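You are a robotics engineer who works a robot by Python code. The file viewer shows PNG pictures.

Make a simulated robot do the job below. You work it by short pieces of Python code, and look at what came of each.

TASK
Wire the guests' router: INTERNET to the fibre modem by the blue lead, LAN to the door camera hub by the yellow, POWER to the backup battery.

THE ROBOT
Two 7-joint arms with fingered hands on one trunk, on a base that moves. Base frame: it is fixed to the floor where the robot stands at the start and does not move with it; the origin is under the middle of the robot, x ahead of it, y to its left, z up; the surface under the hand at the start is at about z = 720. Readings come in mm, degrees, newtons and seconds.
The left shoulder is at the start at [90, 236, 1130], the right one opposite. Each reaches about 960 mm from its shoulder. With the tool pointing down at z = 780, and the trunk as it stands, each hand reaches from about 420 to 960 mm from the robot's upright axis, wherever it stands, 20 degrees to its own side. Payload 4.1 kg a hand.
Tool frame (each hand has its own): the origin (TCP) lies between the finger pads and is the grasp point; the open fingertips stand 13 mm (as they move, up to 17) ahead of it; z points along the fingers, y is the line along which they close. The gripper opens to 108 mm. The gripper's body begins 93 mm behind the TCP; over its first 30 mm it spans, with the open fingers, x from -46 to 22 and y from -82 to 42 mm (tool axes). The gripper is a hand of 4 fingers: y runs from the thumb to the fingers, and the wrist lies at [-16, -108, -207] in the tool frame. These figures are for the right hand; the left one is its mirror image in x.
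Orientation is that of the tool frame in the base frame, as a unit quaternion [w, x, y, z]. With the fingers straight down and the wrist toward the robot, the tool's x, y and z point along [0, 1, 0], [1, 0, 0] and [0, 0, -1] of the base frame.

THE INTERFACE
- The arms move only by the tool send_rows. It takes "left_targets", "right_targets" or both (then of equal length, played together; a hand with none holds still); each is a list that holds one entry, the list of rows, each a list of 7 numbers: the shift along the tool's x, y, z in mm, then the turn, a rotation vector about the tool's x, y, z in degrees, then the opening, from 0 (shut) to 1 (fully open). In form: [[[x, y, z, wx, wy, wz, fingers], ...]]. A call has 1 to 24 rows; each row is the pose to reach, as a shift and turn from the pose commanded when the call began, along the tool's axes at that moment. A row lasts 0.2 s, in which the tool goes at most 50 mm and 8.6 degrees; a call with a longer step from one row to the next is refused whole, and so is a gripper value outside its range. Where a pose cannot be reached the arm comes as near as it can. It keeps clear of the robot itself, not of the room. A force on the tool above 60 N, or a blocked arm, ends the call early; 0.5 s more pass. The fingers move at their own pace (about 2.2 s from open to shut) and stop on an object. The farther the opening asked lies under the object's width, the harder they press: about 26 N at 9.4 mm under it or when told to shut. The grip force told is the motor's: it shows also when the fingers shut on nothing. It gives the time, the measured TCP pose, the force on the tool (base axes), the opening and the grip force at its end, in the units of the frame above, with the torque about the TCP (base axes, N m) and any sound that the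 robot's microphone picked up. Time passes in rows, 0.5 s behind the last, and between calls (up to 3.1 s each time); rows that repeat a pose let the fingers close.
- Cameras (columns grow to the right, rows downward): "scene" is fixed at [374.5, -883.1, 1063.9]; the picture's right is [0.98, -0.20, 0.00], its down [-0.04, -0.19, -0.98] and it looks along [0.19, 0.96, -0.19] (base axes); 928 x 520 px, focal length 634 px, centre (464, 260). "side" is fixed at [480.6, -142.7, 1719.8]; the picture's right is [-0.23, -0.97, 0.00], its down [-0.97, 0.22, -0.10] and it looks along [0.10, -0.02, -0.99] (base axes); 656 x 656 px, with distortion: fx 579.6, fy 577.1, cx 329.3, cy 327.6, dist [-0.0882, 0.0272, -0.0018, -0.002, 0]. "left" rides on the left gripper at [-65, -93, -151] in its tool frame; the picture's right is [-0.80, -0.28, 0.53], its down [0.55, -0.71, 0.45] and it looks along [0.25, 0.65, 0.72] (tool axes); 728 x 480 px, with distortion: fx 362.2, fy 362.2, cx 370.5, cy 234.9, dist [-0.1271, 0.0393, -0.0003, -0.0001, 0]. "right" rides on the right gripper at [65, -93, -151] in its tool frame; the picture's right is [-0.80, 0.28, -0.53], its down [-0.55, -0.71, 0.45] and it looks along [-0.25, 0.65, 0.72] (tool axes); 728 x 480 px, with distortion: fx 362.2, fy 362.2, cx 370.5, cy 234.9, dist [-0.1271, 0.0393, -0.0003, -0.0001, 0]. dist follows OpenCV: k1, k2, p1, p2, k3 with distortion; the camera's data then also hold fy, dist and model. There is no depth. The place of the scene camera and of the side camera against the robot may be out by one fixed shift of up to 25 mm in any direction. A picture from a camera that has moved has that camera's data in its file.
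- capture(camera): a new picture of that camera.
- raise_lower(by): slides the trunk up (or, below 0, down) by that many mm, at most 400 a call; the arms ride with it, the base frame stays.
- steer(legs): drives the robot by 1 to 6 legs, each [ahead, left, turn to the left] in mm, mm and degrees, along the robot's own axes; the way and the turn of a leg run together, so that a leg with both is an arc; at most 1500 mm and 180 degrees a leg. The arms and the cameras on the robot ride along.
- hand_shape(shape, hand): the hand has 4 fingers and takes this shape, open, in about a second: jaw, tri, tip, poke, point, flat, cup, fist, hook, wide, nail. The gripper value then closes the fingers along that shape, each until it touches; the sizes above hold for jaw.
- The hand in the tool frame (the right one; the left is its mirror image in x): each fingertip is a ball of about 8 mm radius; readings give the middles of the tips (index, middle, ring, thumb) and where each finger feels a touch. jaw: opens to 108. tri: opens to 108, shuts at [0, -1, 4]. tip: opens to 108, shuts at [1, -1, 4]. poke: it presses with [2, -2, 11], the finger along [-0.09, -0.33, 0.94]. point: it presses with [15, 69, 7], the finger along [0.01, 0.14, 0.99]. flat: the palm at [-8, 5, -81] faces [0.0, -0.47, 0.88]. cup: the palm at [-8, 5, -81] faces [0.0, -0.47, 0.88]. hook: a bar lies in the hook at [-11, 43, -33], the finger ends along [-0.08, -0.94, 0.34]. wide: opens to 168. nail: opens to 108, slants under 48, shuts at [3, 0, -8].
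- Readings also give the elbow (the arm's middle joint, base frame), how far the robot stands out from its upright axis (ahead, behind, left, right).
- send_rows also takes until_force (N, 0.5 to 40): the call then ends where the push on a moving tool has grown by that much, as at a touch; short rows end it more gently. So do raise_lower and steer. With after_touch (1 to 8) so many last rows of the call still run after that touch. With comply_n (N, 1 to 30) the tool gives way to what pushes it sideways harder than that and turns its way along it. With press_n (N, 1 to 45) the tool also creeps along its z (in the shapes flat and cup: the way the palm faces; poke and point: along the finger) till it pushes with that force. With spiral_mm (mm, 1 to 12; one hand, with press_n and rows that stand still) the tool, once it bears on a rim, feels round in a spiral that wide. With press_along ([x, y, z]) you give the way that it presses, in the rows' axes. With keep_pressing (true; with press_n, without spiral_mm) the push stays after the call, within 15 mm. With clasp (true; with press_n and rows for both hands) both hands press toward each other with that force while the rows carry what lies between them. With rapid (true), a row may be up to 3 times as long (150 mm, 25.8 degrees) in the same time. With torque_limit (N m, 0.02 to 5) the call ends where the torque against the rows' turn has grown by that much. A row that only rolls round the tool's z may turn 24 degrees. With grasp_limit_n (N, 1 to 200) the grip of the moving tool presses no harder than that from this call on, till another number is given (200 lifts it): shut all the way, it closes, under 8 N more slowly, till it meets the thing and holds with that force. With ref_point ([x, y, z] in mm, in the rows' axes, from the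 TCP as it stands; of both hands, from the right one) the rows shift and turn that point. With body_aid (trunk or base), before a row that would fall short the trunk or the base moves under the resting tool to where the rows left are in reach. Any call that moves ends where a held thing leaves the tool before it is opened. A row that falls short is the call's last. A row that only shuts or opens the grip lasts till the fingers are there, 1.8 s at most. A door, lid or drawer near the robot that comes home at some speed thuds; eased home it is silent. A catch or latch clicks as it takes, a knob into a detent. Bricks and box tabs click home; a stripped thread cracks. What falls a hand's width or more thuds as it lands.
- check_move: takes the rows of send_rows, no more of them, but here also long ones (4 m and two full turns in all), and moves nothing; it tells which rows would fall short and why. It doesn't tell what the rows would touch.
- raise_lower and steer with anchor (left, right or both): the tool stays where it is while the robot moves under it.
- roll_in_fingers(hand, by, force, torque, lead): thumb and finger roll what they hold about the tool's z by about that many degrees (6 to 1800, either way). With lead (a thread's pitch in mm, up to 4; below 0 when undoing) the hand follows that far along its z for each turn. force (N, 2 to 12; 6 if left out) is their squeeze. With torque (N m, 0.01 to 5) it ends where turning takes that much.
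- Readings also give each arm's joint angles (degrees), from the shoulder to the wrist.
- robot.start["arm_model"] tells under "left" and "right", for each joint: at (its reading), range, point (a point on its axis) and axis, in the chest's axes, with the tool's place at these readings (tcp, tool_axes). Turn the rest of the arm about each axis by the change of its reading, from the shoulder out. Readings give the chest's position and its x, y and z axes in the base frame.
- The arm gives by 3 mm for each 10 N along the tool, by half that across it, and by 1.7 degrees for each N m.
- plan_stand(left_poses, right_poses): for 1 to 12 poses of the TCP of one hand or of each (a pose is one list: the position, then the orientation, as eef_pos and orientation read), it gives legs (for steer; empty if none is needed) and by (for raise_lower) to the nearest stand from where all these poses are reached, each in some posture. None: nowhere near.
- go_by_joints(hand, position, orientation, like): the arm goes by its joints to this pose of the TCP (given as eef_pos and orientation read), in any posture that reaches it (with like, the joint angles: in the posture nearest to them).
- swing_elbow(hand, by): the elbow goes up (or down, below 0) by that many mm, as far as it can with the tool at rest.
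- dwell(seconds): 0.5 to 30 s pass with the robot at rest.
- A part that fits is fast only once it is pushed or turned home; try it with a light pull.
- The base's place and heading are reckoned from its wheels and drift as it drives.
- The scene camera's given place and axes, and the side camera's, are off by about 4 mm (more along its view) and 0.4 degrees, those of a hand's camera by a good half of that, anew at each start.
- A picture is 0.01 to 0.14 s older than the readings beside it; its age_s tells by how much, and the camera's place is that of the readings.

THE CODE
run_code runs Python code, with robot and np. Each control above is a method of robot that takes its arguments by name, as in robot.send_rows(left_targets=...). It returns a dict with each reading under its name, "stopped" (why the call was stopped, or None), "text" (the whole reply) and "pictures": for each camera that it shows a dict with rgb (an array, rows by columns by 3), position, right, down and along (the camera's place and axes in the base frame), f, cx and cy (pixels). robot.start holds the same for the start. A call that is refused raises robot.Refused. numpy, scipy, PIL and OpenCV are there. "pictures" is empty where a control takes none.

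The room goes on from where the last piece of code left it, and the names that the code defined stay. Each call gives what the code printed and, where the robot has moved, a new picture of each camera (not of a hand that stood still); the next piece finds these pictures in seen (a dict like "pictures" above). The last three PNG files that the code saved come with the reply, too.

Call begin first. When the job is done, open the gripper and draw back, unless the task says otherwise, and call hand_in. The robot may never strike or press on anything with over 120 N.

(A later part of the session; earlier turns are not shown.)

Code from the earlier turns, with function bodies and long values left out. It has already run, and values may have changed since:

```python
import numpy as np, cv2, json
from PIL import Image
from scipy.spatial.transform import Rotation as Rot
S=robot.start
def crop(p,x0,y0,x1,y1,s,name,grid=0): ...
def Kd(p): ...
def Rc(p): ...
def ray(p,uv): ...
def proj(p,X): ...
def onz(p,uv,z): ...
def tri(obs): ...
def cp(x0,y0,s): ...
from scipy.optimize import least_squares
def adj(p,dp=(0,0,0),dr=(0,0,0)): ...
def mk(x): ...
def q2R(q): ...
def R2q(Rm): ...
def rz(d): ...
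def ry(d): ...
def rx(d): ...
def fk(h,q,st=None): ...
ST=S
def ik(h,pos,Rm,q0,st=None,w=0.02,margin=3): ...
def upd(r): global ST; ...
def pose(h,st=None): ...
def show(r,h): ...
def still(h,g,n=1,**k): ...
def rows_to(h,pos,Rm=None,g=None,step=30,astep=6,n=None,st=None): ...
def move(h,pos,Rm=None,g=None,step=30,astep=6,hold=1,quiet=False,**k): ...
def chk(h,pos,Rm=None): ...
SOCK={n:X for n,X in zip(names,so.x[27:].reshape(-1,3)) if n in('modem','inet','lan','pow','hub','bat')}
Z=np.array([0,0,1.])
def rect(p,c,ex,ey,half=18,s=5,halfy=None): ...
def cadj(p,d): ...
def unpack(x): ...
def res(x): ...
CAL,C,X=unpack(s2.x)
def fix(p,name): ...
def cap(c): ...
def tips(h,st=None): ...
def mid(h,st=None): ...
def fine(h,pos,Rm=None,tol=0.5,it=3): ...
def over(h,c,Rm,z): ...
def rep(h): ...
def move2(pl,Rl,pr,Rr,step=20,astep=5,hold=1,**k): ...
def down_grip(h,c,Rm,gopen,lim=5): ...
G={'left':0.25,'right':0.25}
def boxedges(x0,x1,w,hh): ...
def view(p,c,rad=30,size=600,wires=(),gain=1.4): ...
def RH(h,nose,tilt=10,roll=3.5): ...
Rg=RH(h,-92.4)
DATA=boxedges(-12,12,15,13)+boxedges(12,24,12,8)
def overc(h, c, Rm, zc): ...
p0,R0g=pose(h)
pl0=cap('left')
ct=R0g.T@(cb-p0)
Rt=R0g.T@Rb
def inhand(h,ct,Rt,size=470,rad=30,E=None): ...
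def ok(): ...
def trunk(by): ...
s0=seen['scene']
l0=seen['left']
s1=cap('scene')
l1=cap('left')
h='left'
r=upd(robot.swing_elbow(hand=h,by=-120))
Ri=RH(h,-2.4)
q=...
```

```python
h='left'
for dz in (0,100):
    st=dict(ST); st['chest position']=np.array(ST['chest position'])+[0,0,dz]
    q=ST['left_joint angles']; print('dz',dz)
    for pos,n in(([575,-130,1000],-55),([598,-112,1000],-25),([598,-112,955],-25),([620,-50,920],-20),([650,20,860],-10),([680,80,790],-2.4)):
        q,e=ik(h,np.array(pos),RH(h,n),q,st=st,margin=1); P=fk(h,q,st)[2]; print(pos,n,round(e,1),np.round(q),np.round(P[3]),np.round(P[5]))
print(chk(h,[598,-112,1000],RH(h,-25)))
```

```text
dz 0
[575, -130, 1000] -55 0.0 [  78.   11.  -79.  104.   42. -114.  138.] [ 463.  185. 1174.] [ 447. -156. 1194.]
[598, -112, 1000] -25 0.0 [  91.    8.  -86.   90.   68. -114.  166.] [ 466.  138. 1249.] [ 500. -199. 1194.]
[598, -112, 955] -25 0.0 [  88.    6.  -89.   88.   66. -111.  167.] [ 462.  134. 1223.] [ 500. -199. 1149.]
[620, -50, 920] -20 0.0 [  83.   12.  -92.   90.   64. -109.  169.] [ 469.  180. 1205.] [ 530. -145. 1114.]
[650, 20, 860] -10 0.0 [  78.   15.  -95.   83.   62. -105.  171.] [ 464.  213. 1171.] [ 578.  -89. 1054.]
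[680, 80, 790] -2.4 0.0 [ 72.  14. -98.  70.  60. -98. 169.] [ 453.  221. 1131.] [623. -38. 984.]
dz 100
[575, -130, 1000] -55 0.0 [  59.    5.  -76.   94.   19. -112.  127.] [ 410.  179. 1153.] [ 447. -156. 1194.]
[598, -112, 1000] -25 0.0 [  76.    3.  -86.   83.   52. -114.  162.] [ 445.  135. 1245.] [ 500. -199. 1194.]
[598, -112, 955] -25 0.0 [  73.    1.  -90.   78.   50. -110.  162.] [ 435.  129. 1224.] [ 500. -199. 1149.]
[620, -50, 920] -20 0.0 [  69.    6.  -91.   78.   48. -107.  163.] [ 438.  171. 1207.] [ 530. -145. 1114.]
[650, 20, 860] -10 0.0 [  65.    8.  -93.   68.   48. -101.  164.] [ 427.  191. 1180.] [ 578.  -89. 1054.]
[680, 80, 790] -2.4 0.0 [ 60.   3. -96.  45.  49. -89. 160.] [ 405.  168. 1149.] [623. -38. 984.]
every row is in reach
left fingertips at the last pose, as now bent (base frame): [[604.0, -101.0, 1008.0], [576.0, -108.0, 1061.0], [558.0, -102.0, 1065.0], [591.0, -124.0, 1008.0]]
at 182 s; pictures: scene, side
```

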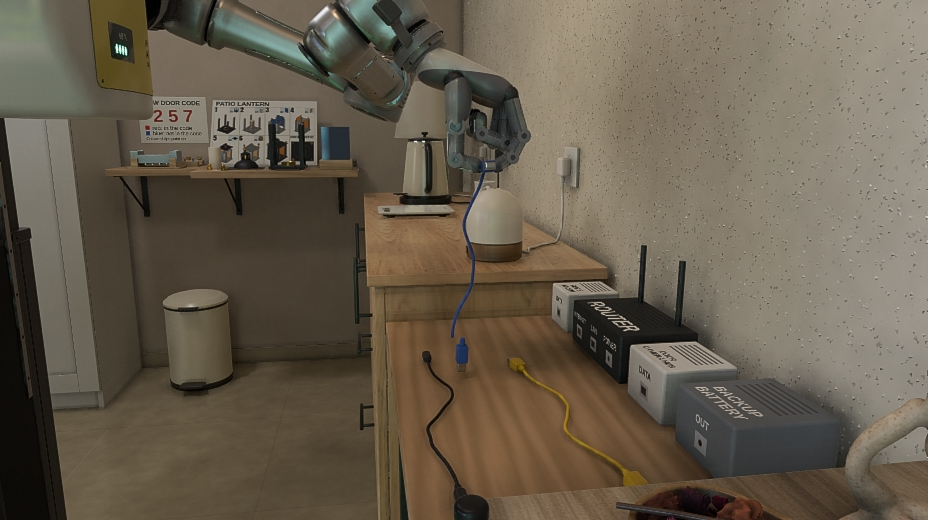

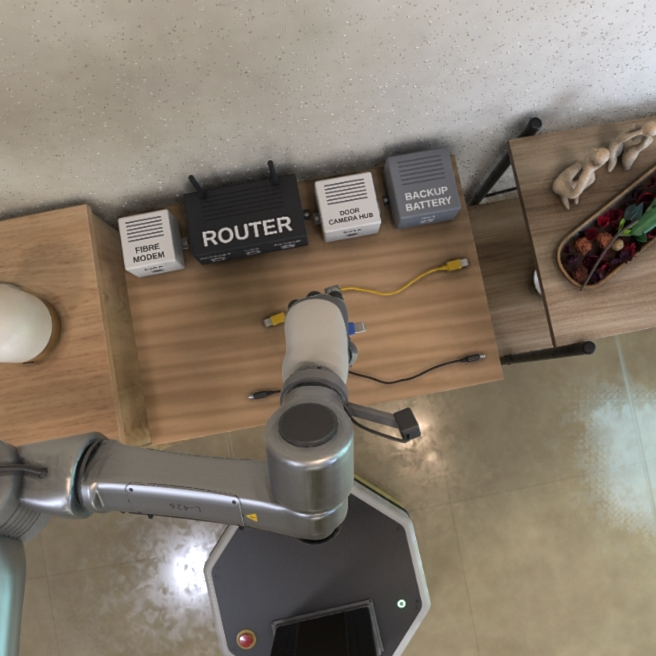

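```python
h='left'
move(h,[596,-112,1000],RH(h,-30),step=4,astep=3); ok(); rep(h)
upd(robot.dwell(seconds=25))
ims=[]
for i in range(4):
    ims.append(crop(cap('scene'),400,130,620,420,1.6,None)); 
print(ST['left_elbow'],ST['left_joint angles'])
Image.fromarray(np.hstack(ims)).save('a.png')
```

```text
t 190.8 stop None pos [595.2, -110.3, 1001.0] F [0.0, -0.2, 0.2] M [0.0, -0.02, 0.02] w 9.7 gf 11.6
   err [ 0.8 -1.7 -1. ] [-0.05  0.14 -0.51]
t 190.8 stop None pos [595.2, -110.3, 1001.0] F [0.0, -0.2, 0.2] M [0.0, -0.02, 0.02] w 9.7 gf 11.6
   tips [-2.8, 12.1, -6.5] [-0.3, -14.4, -8.9] touch [[-1.4, 7.0, -7.1], None, None, [-0.8, -8.0, -6.8]] []
[466.0, 143.8, 1269.0] [93.4, 9.6, -89.1, 94.6, 69.3, -110.0, 165.7]
at 216 s; pictures: scene, left, side, a.png
```

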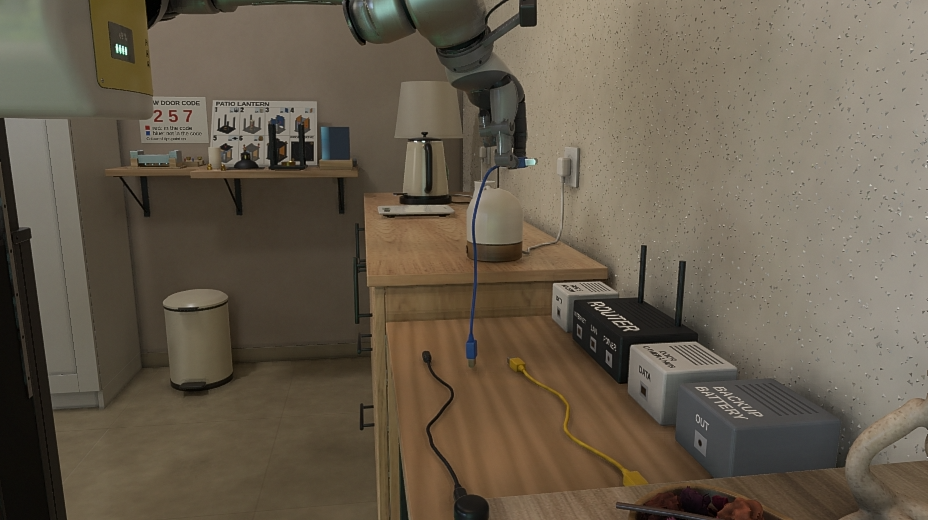

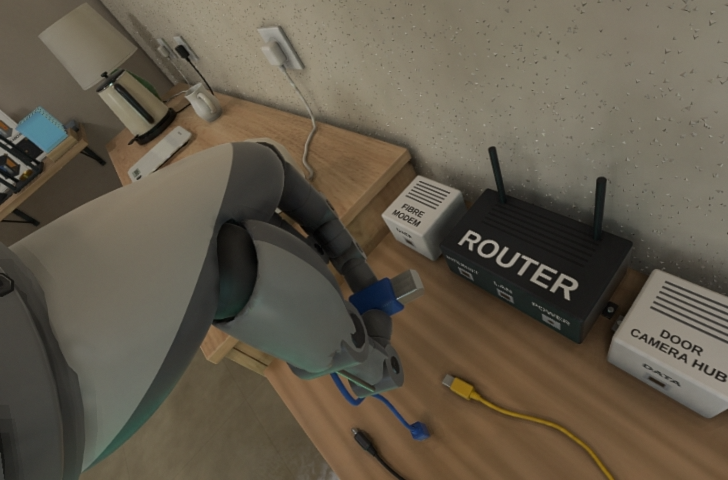

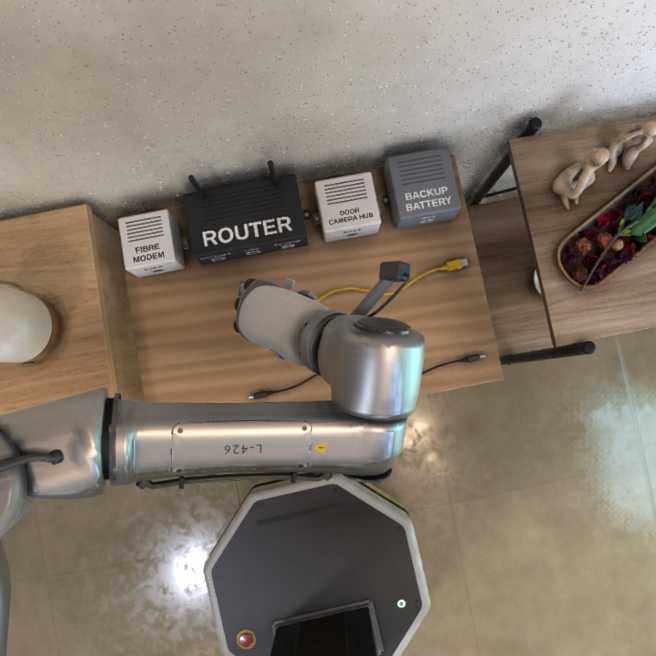

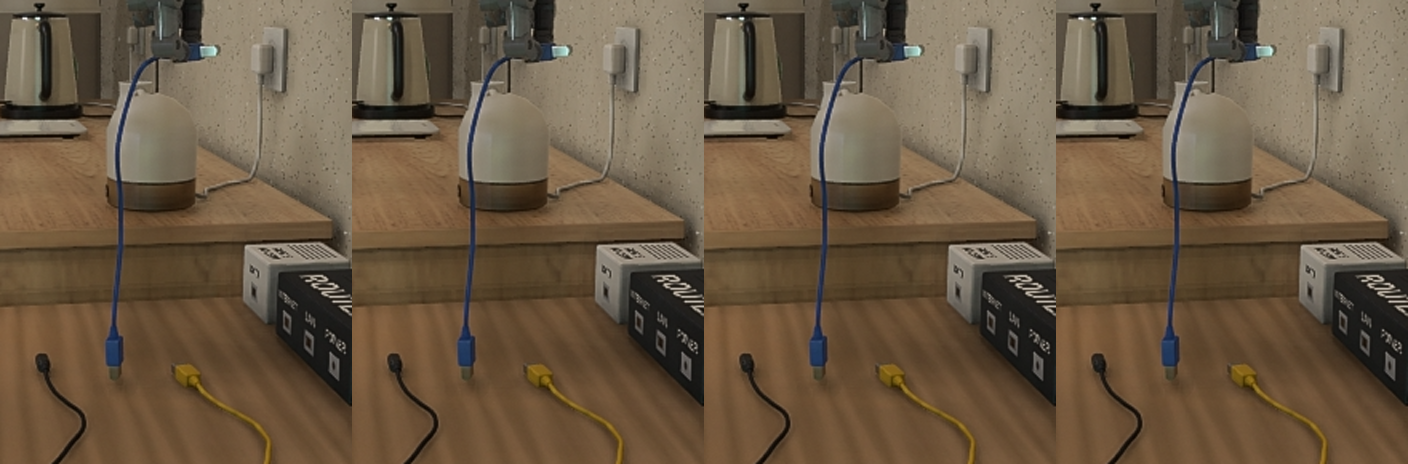

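```python
h='left'
print(tri([(fix(seen['scene'],'scene'),(471,366)),(fix(seen['left'],'left'),(421,432))]))
ims=[]
for pos,n in(([600,-100,985],-30),([615,-60,955],-25),([635,-5,905],-18),([660,50,845],-10),([680,85,790],-2.4)):
    move(h,pos,RH(h,n),step=6,astep=3); ok()
    ims.append(crop(cap('scene'),400,130,620,420,1.3,None))
rep(h); print(ST['left_elbow'],ST['left_joint angles'])
Image.fromarray(np.hstack(ims)).save('a.png')
```

```text
(array([547.17, -74.78, 725.5 ]), [[-0.8, -0.2], [0.9, -0.6]])
t 218.3 stop None pos [600.0, -100.7, 984.1] F [-0.7, 0.3, 0.1] M [-0.01, -0.01, -0.05] w 9.9 gf 11.3
   err [0.  0.7 0.9] [0.   0.11 0.08]
t 220.8 stop None pos [615.0, -59.5, 955.5] F [0.2, 0.5, -0.9] M [-0.01, 0.03, 0.02] w 9.9 gf 12.0
   err [ 0.  -0.5 -0.5] [-0.2  -0.04  0.54]
t 224.1 stop None pos [633.2, -5.8, 903.5] F [0.3, -0.4, -0.5] M [-0.01, 0.01, 0.0] w 9.9 gf 11.5
   err [1.8 0.8 1.5] [ 0.19 -0.01 -0.27]
t 227.8 stop None pos [661.9, 51.6, 845.9] F [-0.3, -0.8, -0.3] M [-0.03, 0.02, -0.03] w 10.4 gf 11.5
   err [-1.9 -1.6 -0.9] [-0.18 -0.27  0.04]
t 230.9 stop None pos [678.9, 82.6, 789.4] F [0.6, 0.3, -0.3] M [0.02, 0.02, 0.0] w 10.4 gf 11.7
   err [1.1 2.4 0.6] [-0.05  0.15  0.06]
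t 230.9 stop None pos [678.9, 82.6, 789.4] F [0.6, 0.3, -0.3] M [0.02, 0.02, 0.0] w 10.4 gf 11.7
   tips [-2.9, 12.2, -6.8] [-0.3, -14.4, -8.9] touch [[-2.4, 7.1, -8.2], None, None, [-0.6, -8.2, -7.8]] []
[456.9, 220.9, 1151.2] [75.7, 15.6, -102.9, 73.4, 65.0, -95.1, 171.9]
at 231 s; pictures: scene, left, side, a.png
```

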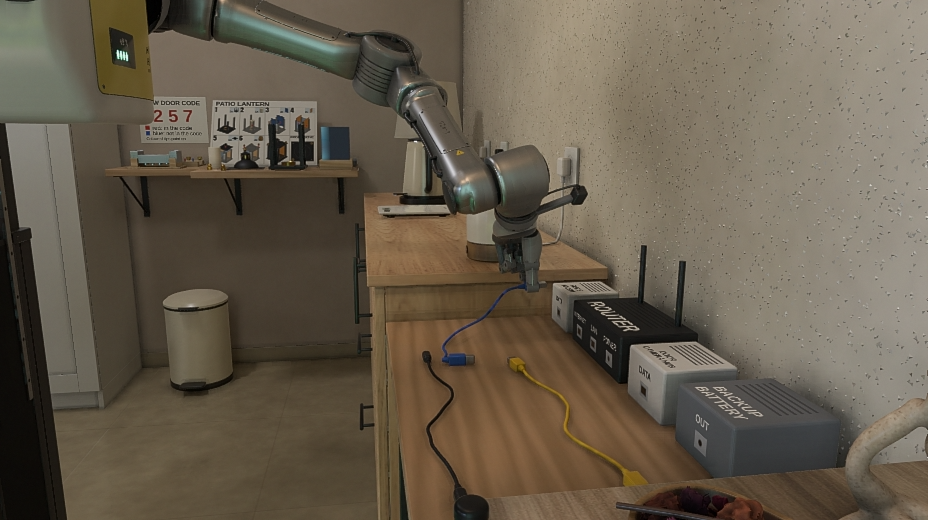

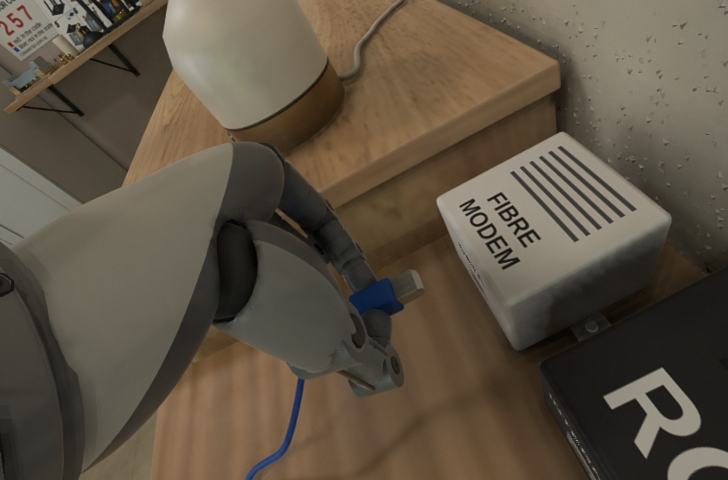

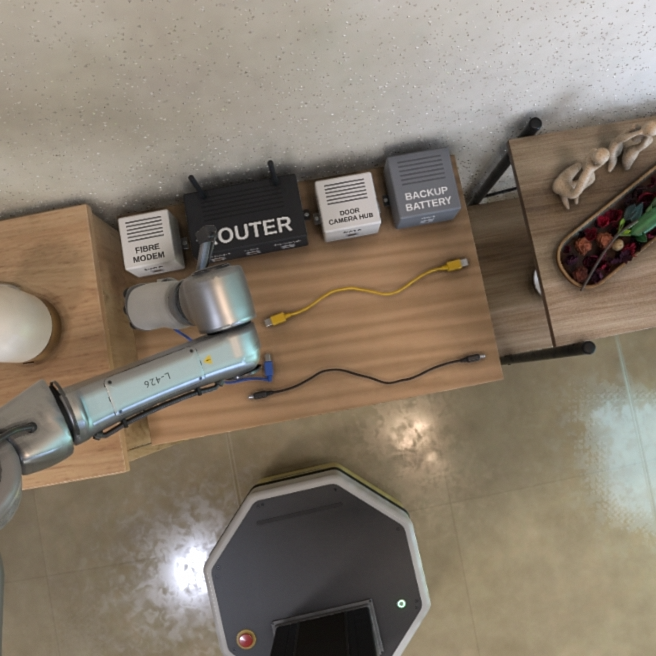

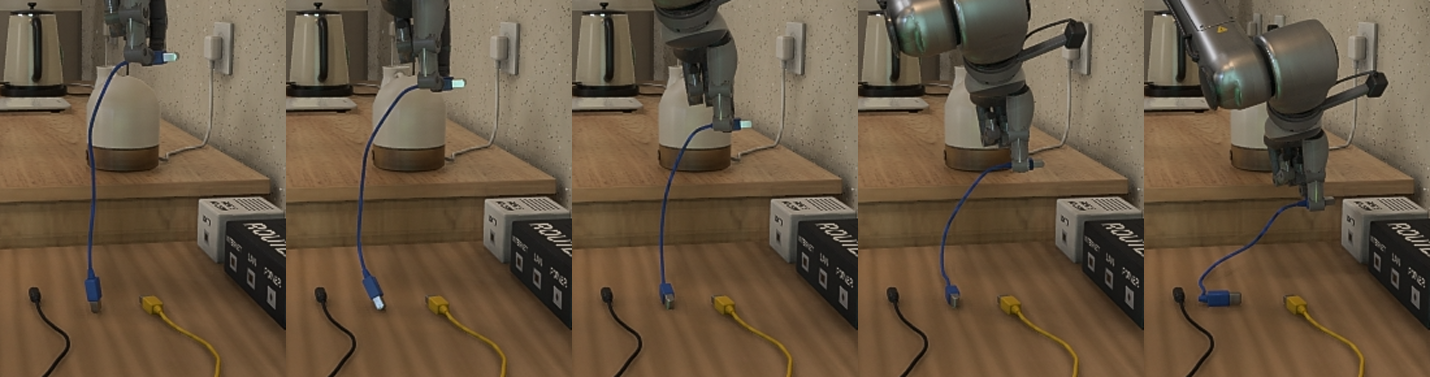

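```python
h='left'; Ri=RH(h,-2.4)
r=upd(robot.raise_lower(by=-110,anchor='left')); rep(h); print(ST['left_elbow'],ST['left_joint angles'])
r=upd(robot.swing_elbow(hand=h,by=-70)); rep(h); print(ST['left_elbow'],ST['left_joint angles'])
move(h,[675,97,755],Ri,step=6,hold=3); rep(h); print(ST['left_elbow'],ST['left_joint angles'])
Image.fromarray(inhand(h,ct,Rt,size=700)).save('a.png')
```

```text
t 233.3 stop None pos [680.6, 83.9, 789.2] F [-0.7, 0.1, -0.1] M [0.01, 0.03, -0.03] w 10.4 gf 11.8
   tips [-2.9, 12.2, -6.8] [-0.3, -14.4, -8.9] touch [[-2.0, 7.7, -8.2], None, None, [-0.5, -7.8, -7.8]] []
[476.8, 250.9, 1109.3] [83.8, 22.8, -97.2, 85.7, 70.7, -103.1, 172.8]
t 234.4 stop None pos [678.6, 82.1, 790.9] F [-0.3, -0.8, 0.2] M [-0.01, 0.01, -0.01] w 9.8 gf 11.2
   tips [-2.2, 11.0, -8.2] [-0.3, -14.4, -8.9] touch [[-1.0, 7.4, -6.2], None, None, [-0.2, -8.2, -6.1]] []
[457.0, 265.7, 1038.8] [72.0, 21.5, -81.0, 84.2, 55.2, -115.4, 165.6]
t 236.9 stop None pos [676.3, 98.9, 753.3] F [-0.4, 0.5, -0.1] M [-0.03, -0.01, 0.0] w 9.9 gf 11.3
   err [-1.3 -1.9  1.7] [0.06 0.15 0.07]
t 236.9 stop None pos [676.3, 98.9, 753.3] F [-0.4, 0.5, -0.1] M [-0.03, -0.01, 0.0] w 9.9 gf 11.3
   tips [-3.3, 12.0, -7.1] [-0.3, -14.4, -8.9] touch [[-1.9, 7.3, -7.3], None, None, [-0.3, -8.0, -7.9]] []
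[449.3, 274.3, 1019.6] [68.9, 21.8, -82.7, 83.2, 52.3, -112.6, 165.6]
at 237 s; pictures: scene, right, left, side, a.png
```

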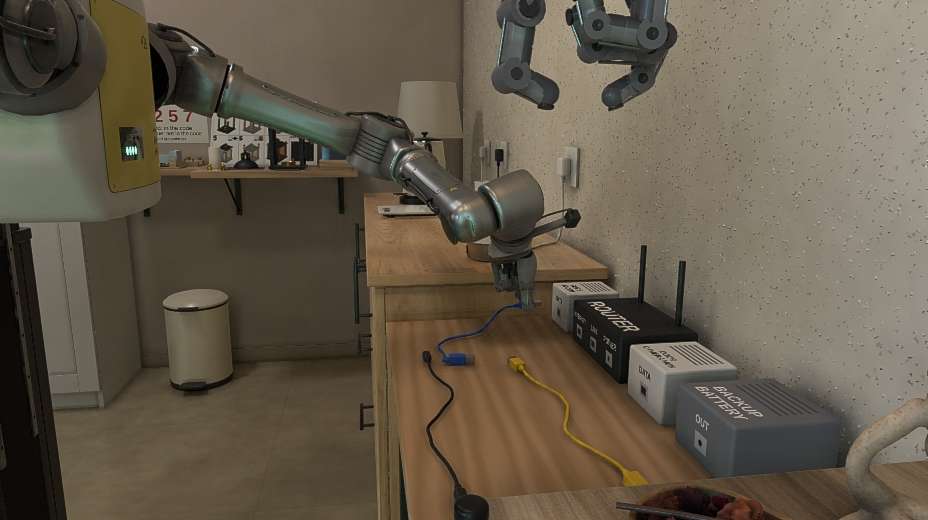

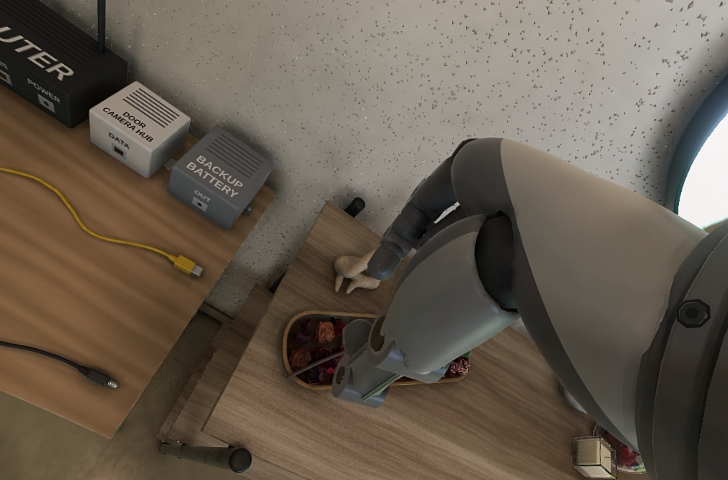

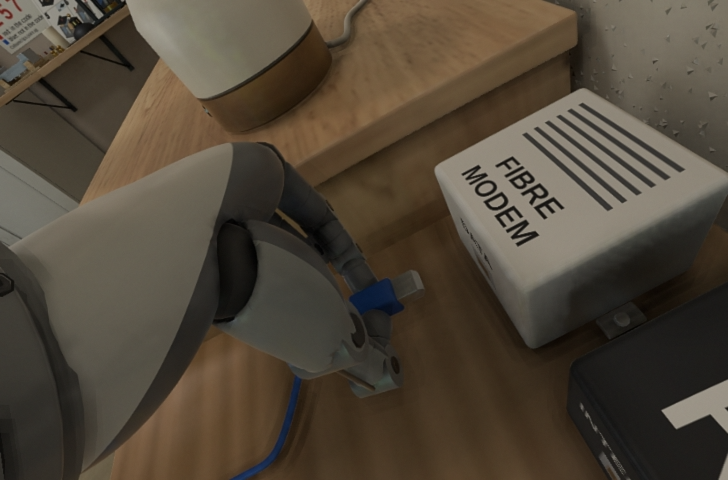

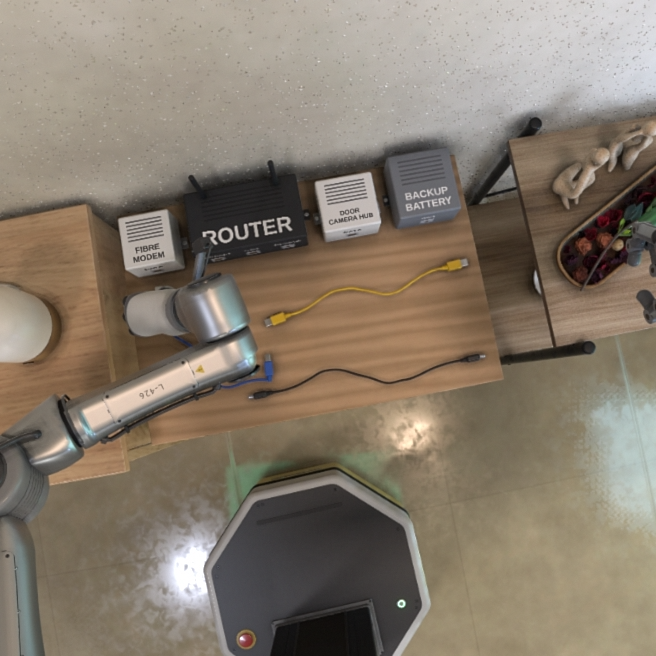

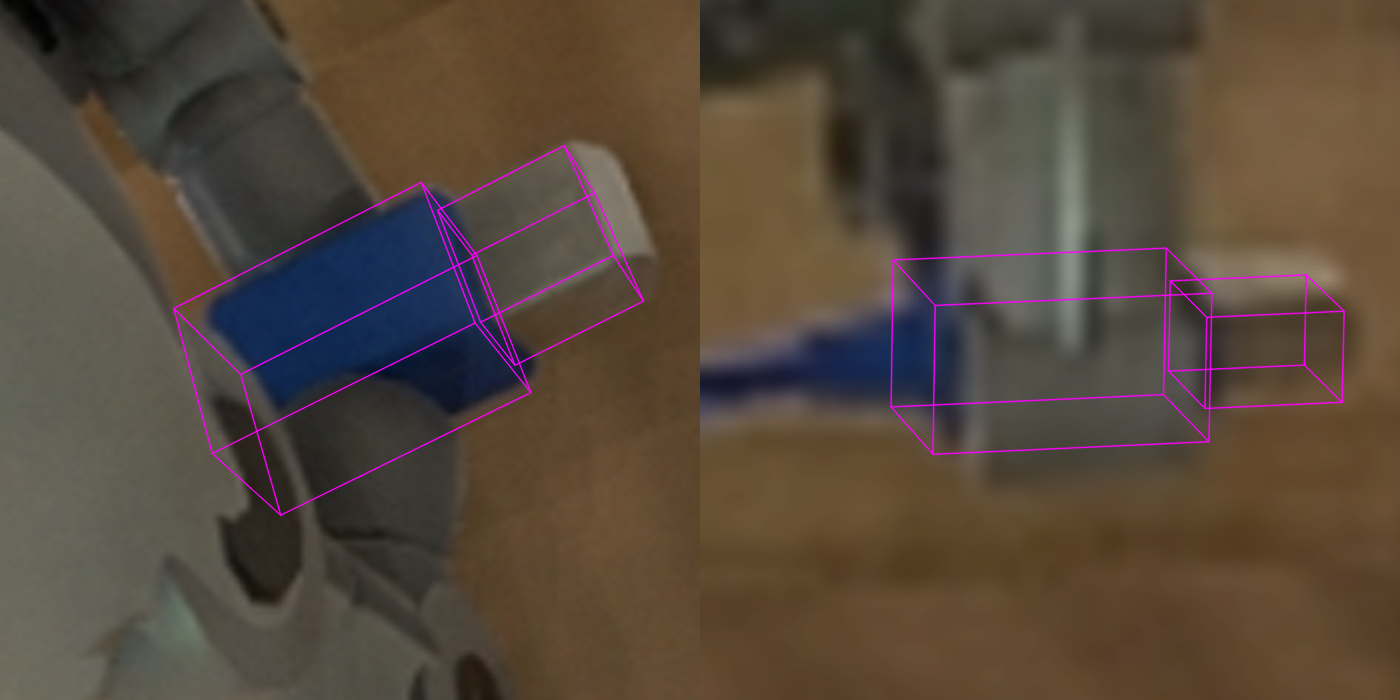

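```python
pl=cap('left')
def zoom(p,x0,y0,w,hh,s,gain=1.5):
    im=crop(p,x0,y0,x0+w,y0+hh,s,None); return np.clip(im*gain,0,255).astype(np.uint8)
Image.fromarray(np.hstack([zoom(pl0,345,260,88,66,8,1.3),zoom(pl,345,260,88,66,8,2.2)])).save('a.png')
ps=cap('scene')
Image.fromarray(zoom(ps,490,275,100,60,12,1.5)).save('b.png')
```

```text
at 237 s; pictures: a.png, b.png
```

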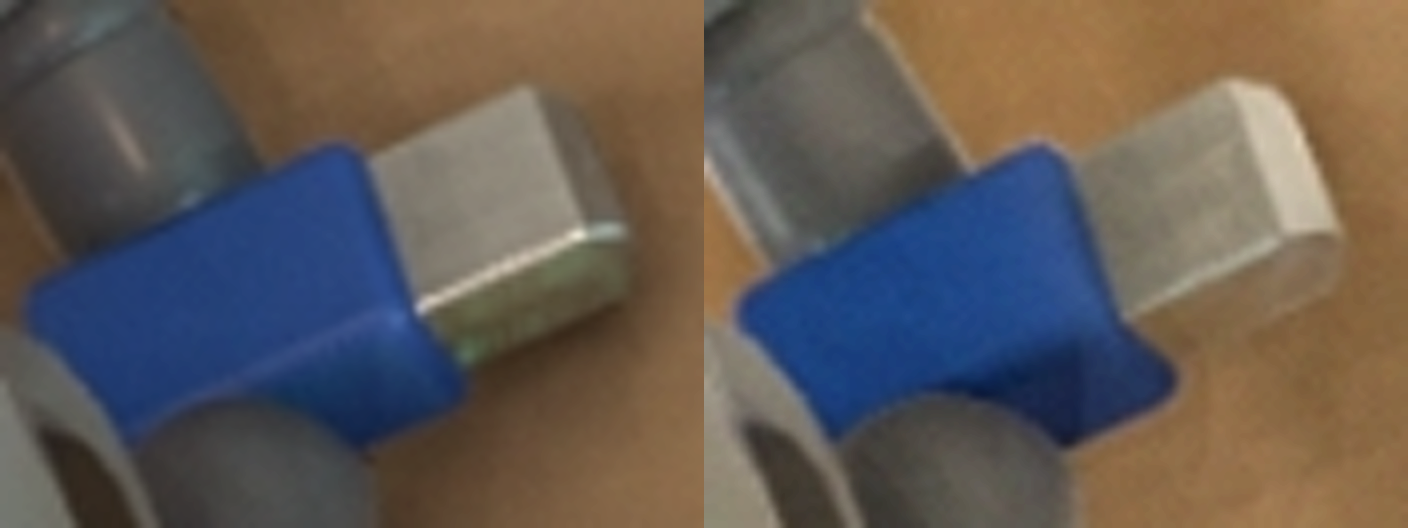

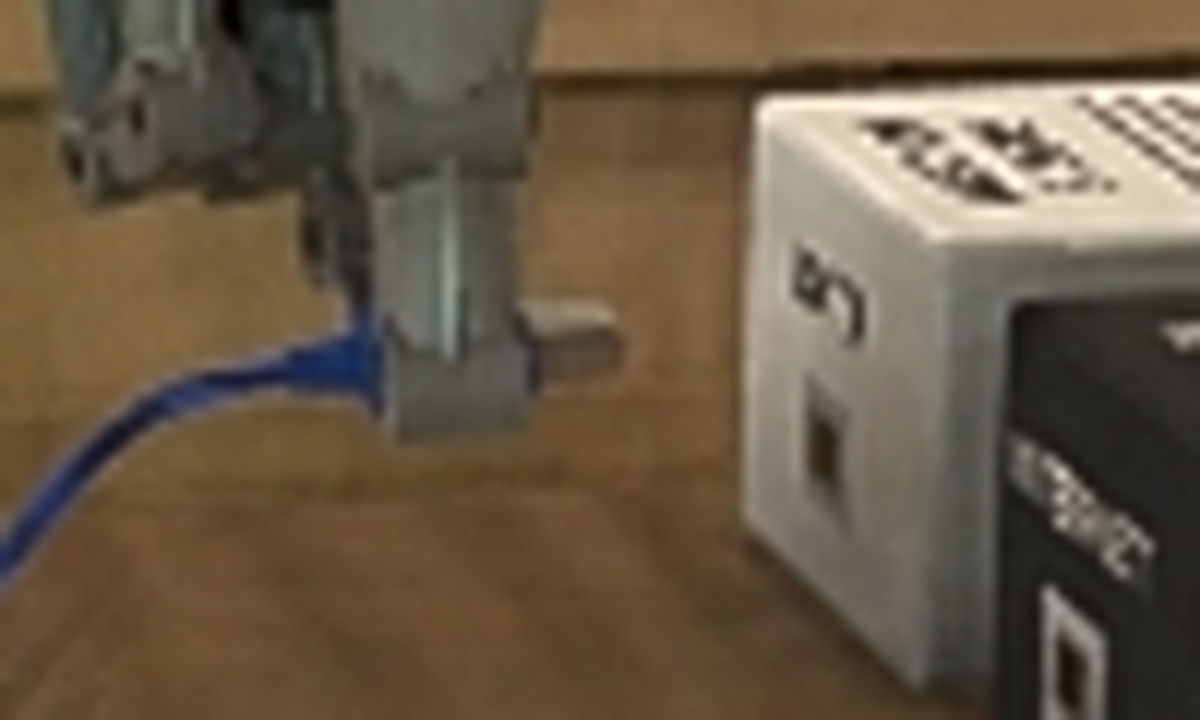

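```python
# plug frame: x nose, y left, z up ; left camera looks from the plug's right side (-y)
FE={'A':[21.8,5.6,4],'B':[21.8,-5.6,4],'D':[11.3,6.8,5.8],'E':[11.5,-7,-5.8],'F':[-11.4,6.8,5.8],'G':[12.2,-5.6,4]}
z8=cp(345,260,8)
ref={'A':(525,87),'B':(582,234),'D':(338,142),'E':(468,385),'F':(26,303),'G':(420,310)}
cur={'A':(524,80),'B':(582,235),'D':(338,145),'E':(475,378),'F':(35,305),'G':(421,318)}
def fitref(x): 
    return np.r_[np.concatenate([proj(pl0,np.array([x[0],x[1],725.8])+rz(x[2])@np.array(FE[k]))-z8(*ref[k]) for k in FE])]
s=least_squares(fitref,[533,-290,-92]); print(s.x,s.fun)
cb0=np.array([s.x[0],s.x[1],725.8]); Rb0=rz(s.x[2]); bias=dict(zip(FE,s.fun.reshape(-1,2)))
ct0=R0g.T@(cb0-p0); Rt0=R0g.T@Rb0
p1,R1=pose('left'); z12=cp(490,275,12)
def pp(x): return p1+R1@(ct0+Rt0@x[:3]), R1@Rt0@Rot.from_rotvec(np.radians(x[3:])).as_matrix()
def fc(x):
    t,Rm=pp(x); r=[(proj(pl,t+Rm@np.array(FE[k]))-z8(*cur[k])-bias[k])/.35 for k in FE]
    r+=[(proj(ps,t+Rm@[18,0,0])-z12(572,340))/np.array([1.5,.5]),(proj(ps,t+Rm@[-17,0,0])-z12(330,364))/np.array([1.5,.5])]
    return np.r_[np.concatenate(r),x[:3]/1.0,x[3:]/np.array([4,6,4])]
s=least_squares(fc,np.zeros(6)); print(s.x,s.fun)
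t,Rm=pp(s.x); ct=R1.T@(t-p1); Rt=R1.T@Rm; print(ct0,ct,Rot.from_matrix(Rm).as_euler('xyz',degrees=True))
Image.fromarray(inhand('left',ct,Rt,size=700)).save('a.png')
```

```text
[ 531.62 -290.85  -93.18] [-1.64  0.58 -1.22 -0.17  0.77 -0.48  1.45  1.66 -0.23 -0.76  0.91 -0.79]
[ 1.94  1.41  0.85  3.32 -3.81 -1.28] [ 0.04  0.86 -0.26  0.72 -0.1  -1.24  0.44  0.37 -0.5   0.68  0.09 -1.08  0.49  0.39  0.29  0.43  1.94  1.41  0.85  0.83 -0.63 -0.32]
[-4.47 -2.74 -6.  ] [-6.54 -1.31 -6.42] [ 3.28 -4.01 -4.74]
at 237 s; pictures: a.png
```

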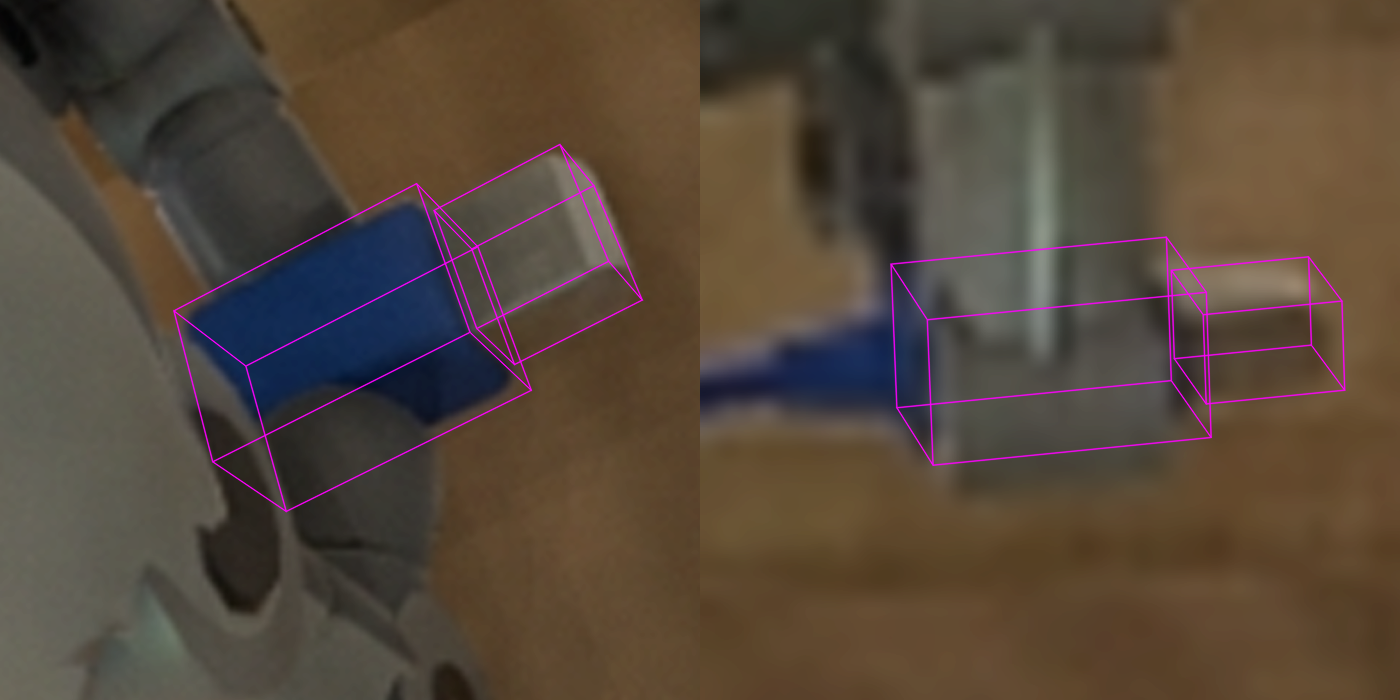

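```python
def cap(c):
    r=robot.capture(camera=c)
    if 'left_eef_pos' in r:
        global LAST; LAST=r
    return fix(r['pictures'][c],c)
r=robot.capture(camera='left'); print([k for k in r], r.get('left_eef_pos'))
MOUNT={}
for hh in('left','right'):
    p_,R_=pose(hh,S); q_=fix(S['pictures'][hh],hh)
    MOUNT[hh]=(R_.T@(q_['position']-p_),R_.T@Rc(q_)); print(MOUNT[hh])
def toolof(pic,hh):
    Rm=Rc(pic)@MOUNT[hh][1].T; return pic['position']-Rm@MOUNT[hh][0],Rm
print(toolof(pl0,'left')[0],p0,toolof(pl,'left')[0],p1)
pa,Ra=toolof(pl0,'left'); ct0=Ra.T@(cb0-pa); Rt0=Ra.T@Rb0
p1,R1=toolof(pl,'left')
s=least_squares(fc,np.zeros(6)); print(s.x,s.fun)
t,Rm=pp(s.x); ct=R1.T@(t-p1); Rt=R1.T@Rm; print(ct0,ct,Rot.from_matrix(Rm).as_euler('xyz',degrees=True))
```

```text
['stopped', 'text', 'taken', 'pictures'] None
(array([ -65.26,  -94.05, -150.6 ]), array([[-0.8 ,  0.55,  0.25],
       [-0.28, -0.7 ,  0.65],
       [ 0.53,  0.45,  0.72]]))
(array([  64.06,  -94.65, -152.82]), array([[-0.8 , -0.55, -0.25],
       [ 0.28, -0.71,  0.65],
       [-0.53,  0.45,  0.72]]))
[ 533.93 -287.95  719.81] [ 534.9 -287.6  719.3] [678.25  99.25 754.96] [676.3  98.9 753.3]
[ 0.44 -0.03 -0.18  3.21 -3.94 -1.4 ] [ 0.09  0.76 -0.25  0.76 -0.1  -1.34  0.52  0.29 -0.51  0.54  0.07 -1.06  0.51  0.26  0.31  0.35  0.44 -0.03 -0.18  0.8  -0.66 -0.35]
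[-4.   -1.82 -5.51] [-4.41 -1.86 -5.26] [ 3.37 -4.12 -4.84]
at 237 s; pictures: none, as the robot has not moved
```

```python
def settle(s=0.8): return upd(robot.dwell(seconds=s))
def fine(h,pos,Rm=None,tol=0.5,it=4):
    for i in range(it):
        move(h,pos,Rm,step=6,astep=2,hold=1,quiet=True)
        if ST['stopped']: break
        settle()
        e=np.array(pos)-pose(h)[0]
        if np.linalg.norm(e)<tol: break
    show(ST,h); print('   err',np.array(pos)-pose(h)[0],'' if Rm is None else np.degrees(Rot.from_matrix(Rm@pose(h)[1].T).as_rotvec()))
Rt=Rt@rx(-1.5)
PHI=-2.39; U=rz(PHI)@[1,0,0]; W=rz(PHI)@[0,1,0]; RS=rz(PHI)
SK={n:X[n].copy() for n in SOCK}
for n in SK: SK[n][2]=743.8
SK['modem'][2]=744.0
def rectedges(w,hh): 
    P=[np.array([0,y*w/2,z*hh/2]) for y,z in((-1,-1),(1,-1),(1,1),(-1,1))]; return [(P[i],P[(i+1)%4]) for i in range(4)]
SOCKE=rectedges(13.2,9.2)+rectedges(22,18)
def target(n,gap,tipx=24,dy=0,dz=0):
    Rm=RS@Rt.T; c=SK[n]-U*(gap+tipx)+W*dy+Z*dz
    return c-Rm@ct,Rm
def look(h,n,E=None,size=700,rad=40):
    a_=cap(h); b_=cap('scene'); p1,R1=toolof(a_,h); c=p1+R1@ct
    w=[(E or DATA,c,R1@Rt),(SOCKE,SK[n],RS)]; m=(c+SK[n])/2
    return np.hstack([view(a_,m,wires=w,size=size,rad=rad,gain=1.8)[0],view(b_,m,wires=w,size=size,rad=rad)[0]])
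h='left'
settle()
fine(h,*target('modem',35)); print(ST['left_joint angles'])
Image.fromarray(look(h,'modem',rad=48)).save('a.png')
```

```text
t 244.9 stop None pos [674.2, 100.8, 737.8] F [-0.7, -0.1, 0.3] M [-0.03, 0.0, 0.01] w 9.9 gf 11.5
   err [-1.12 -0.32  0.58] [-0.23 -0.13 -0.37]
[68.1, 20.3, -81.2, 78.3, 55.2, -111.8, 163.0]
at 245 s; pictures: scene, left, side, a.png
```

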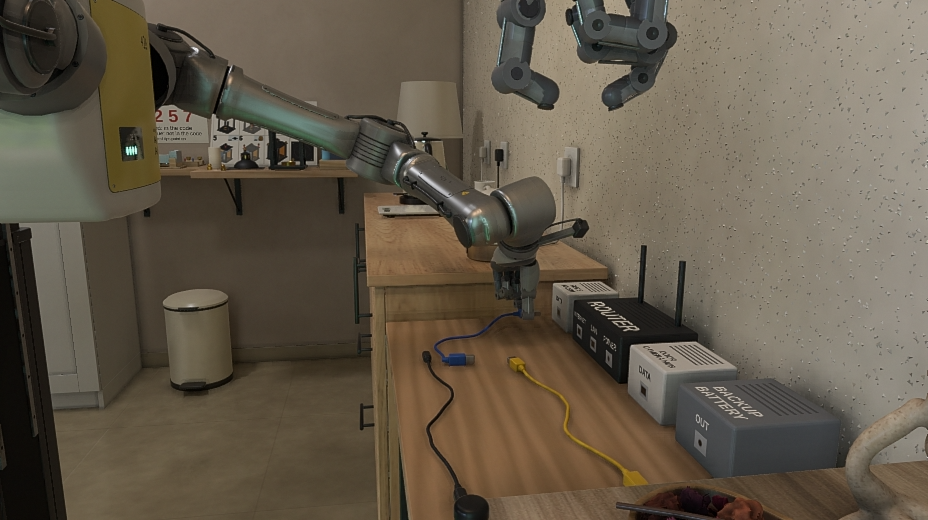

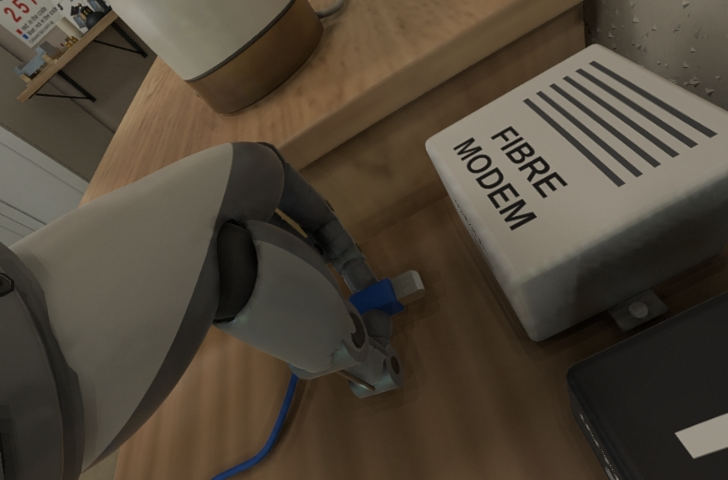

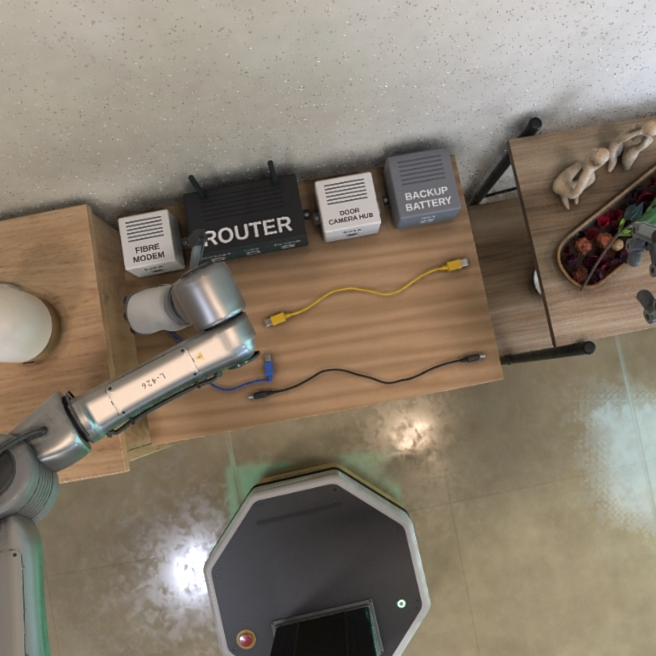

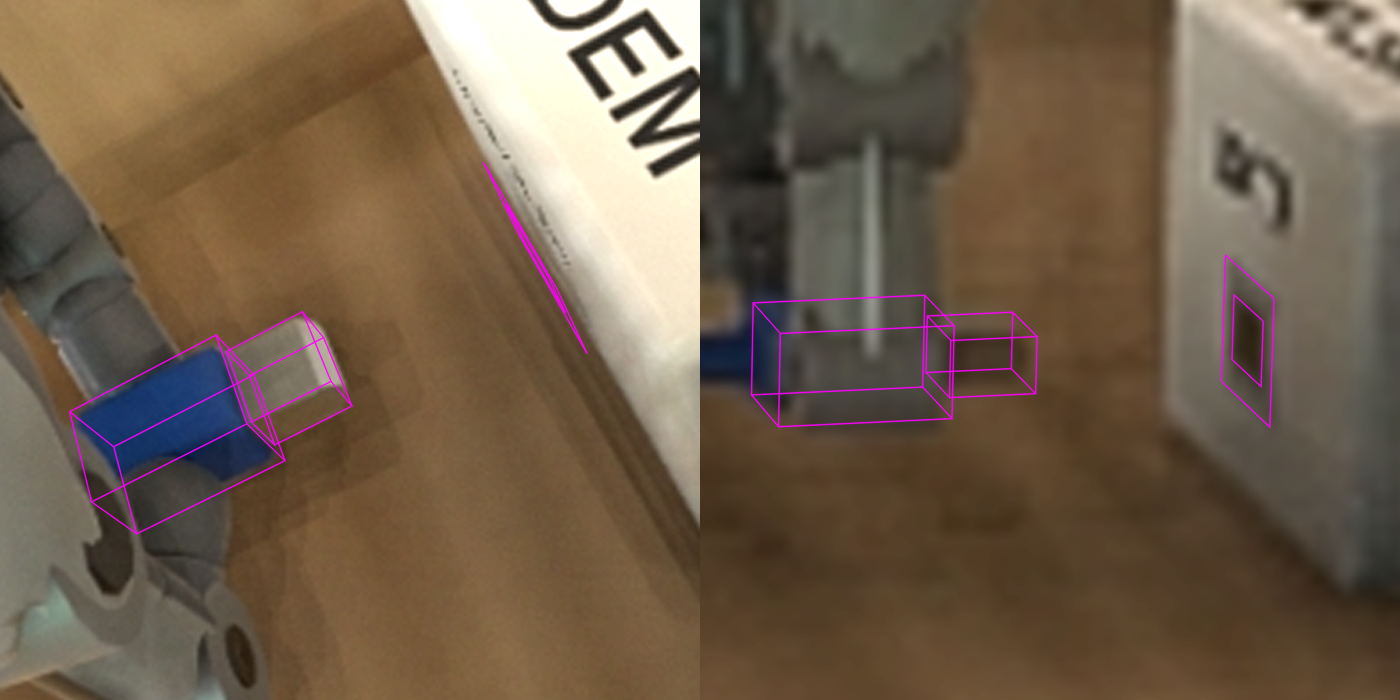

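```python
def nose(h,n,tipx=24):
    p,Rm=pose(h); v=p+Rm@(ct+Rt@[tipx,0,0])-SK[n]
    return np.array([v@U,v@W,v[2]]), Rot.from_matrix(RS.T@Rm@Rt).as_euler('xyz',degrees=True)
def rel(h,d,n=1,hold=0,**k):
    p,Rm=pose(h); dd=Rm.T@np.array(d,float)
    rows=[[*map(float,dd*i/n),0,0,0,float(G[h])] for i in range(1,n+1)]; rows+=[rows[-1]]*hold
    return upd(robot.send_rows(**{h+'_targets':[rows]},**k))
def align(h,n,gap,tipx=24,dy=0,dz=0,tol=.35,it=5):
    for i in range(it):
        e,a_=nose(h,n,tipx); e=e-[-gap,dy,dz]; print('  ',e,a_)
        if max(abs(e[1]),abs(e[2]))<tol and abs(e[0])<1.5: break
        rel(h,-(W*e[1]+Z*e[2])*.7-(U*e[0] if abs(e[0])>1.5 else 0),n=2); settle(); ok()
h='left'
move(h,*target('modem',4),step=3,hold=1); settle()
align(h,'modem',3.5)
print(nose(h,'modem'))
Image.fromarray(look(h,'modem',rad=35)).save('a.png')
```

```text
t 247.6 stop None pos [705.0, 99.4, 738.3] F [-0.9, 0.7, -0.3] M [0.0, 0.02, 0.02] w 9.9 gf 11.7
   err [-0.95 -0.21  0.08] [-0.38  0.44  0.21]
   [0.39 0.21 0.01] [ 0.39 -0.43 -0.21]
(array([-3.11,  0.21,  0.01]), array([ 0.39, -0.43, -0.21]))
at 248 s; pictures: scene, left, side, a.png
```

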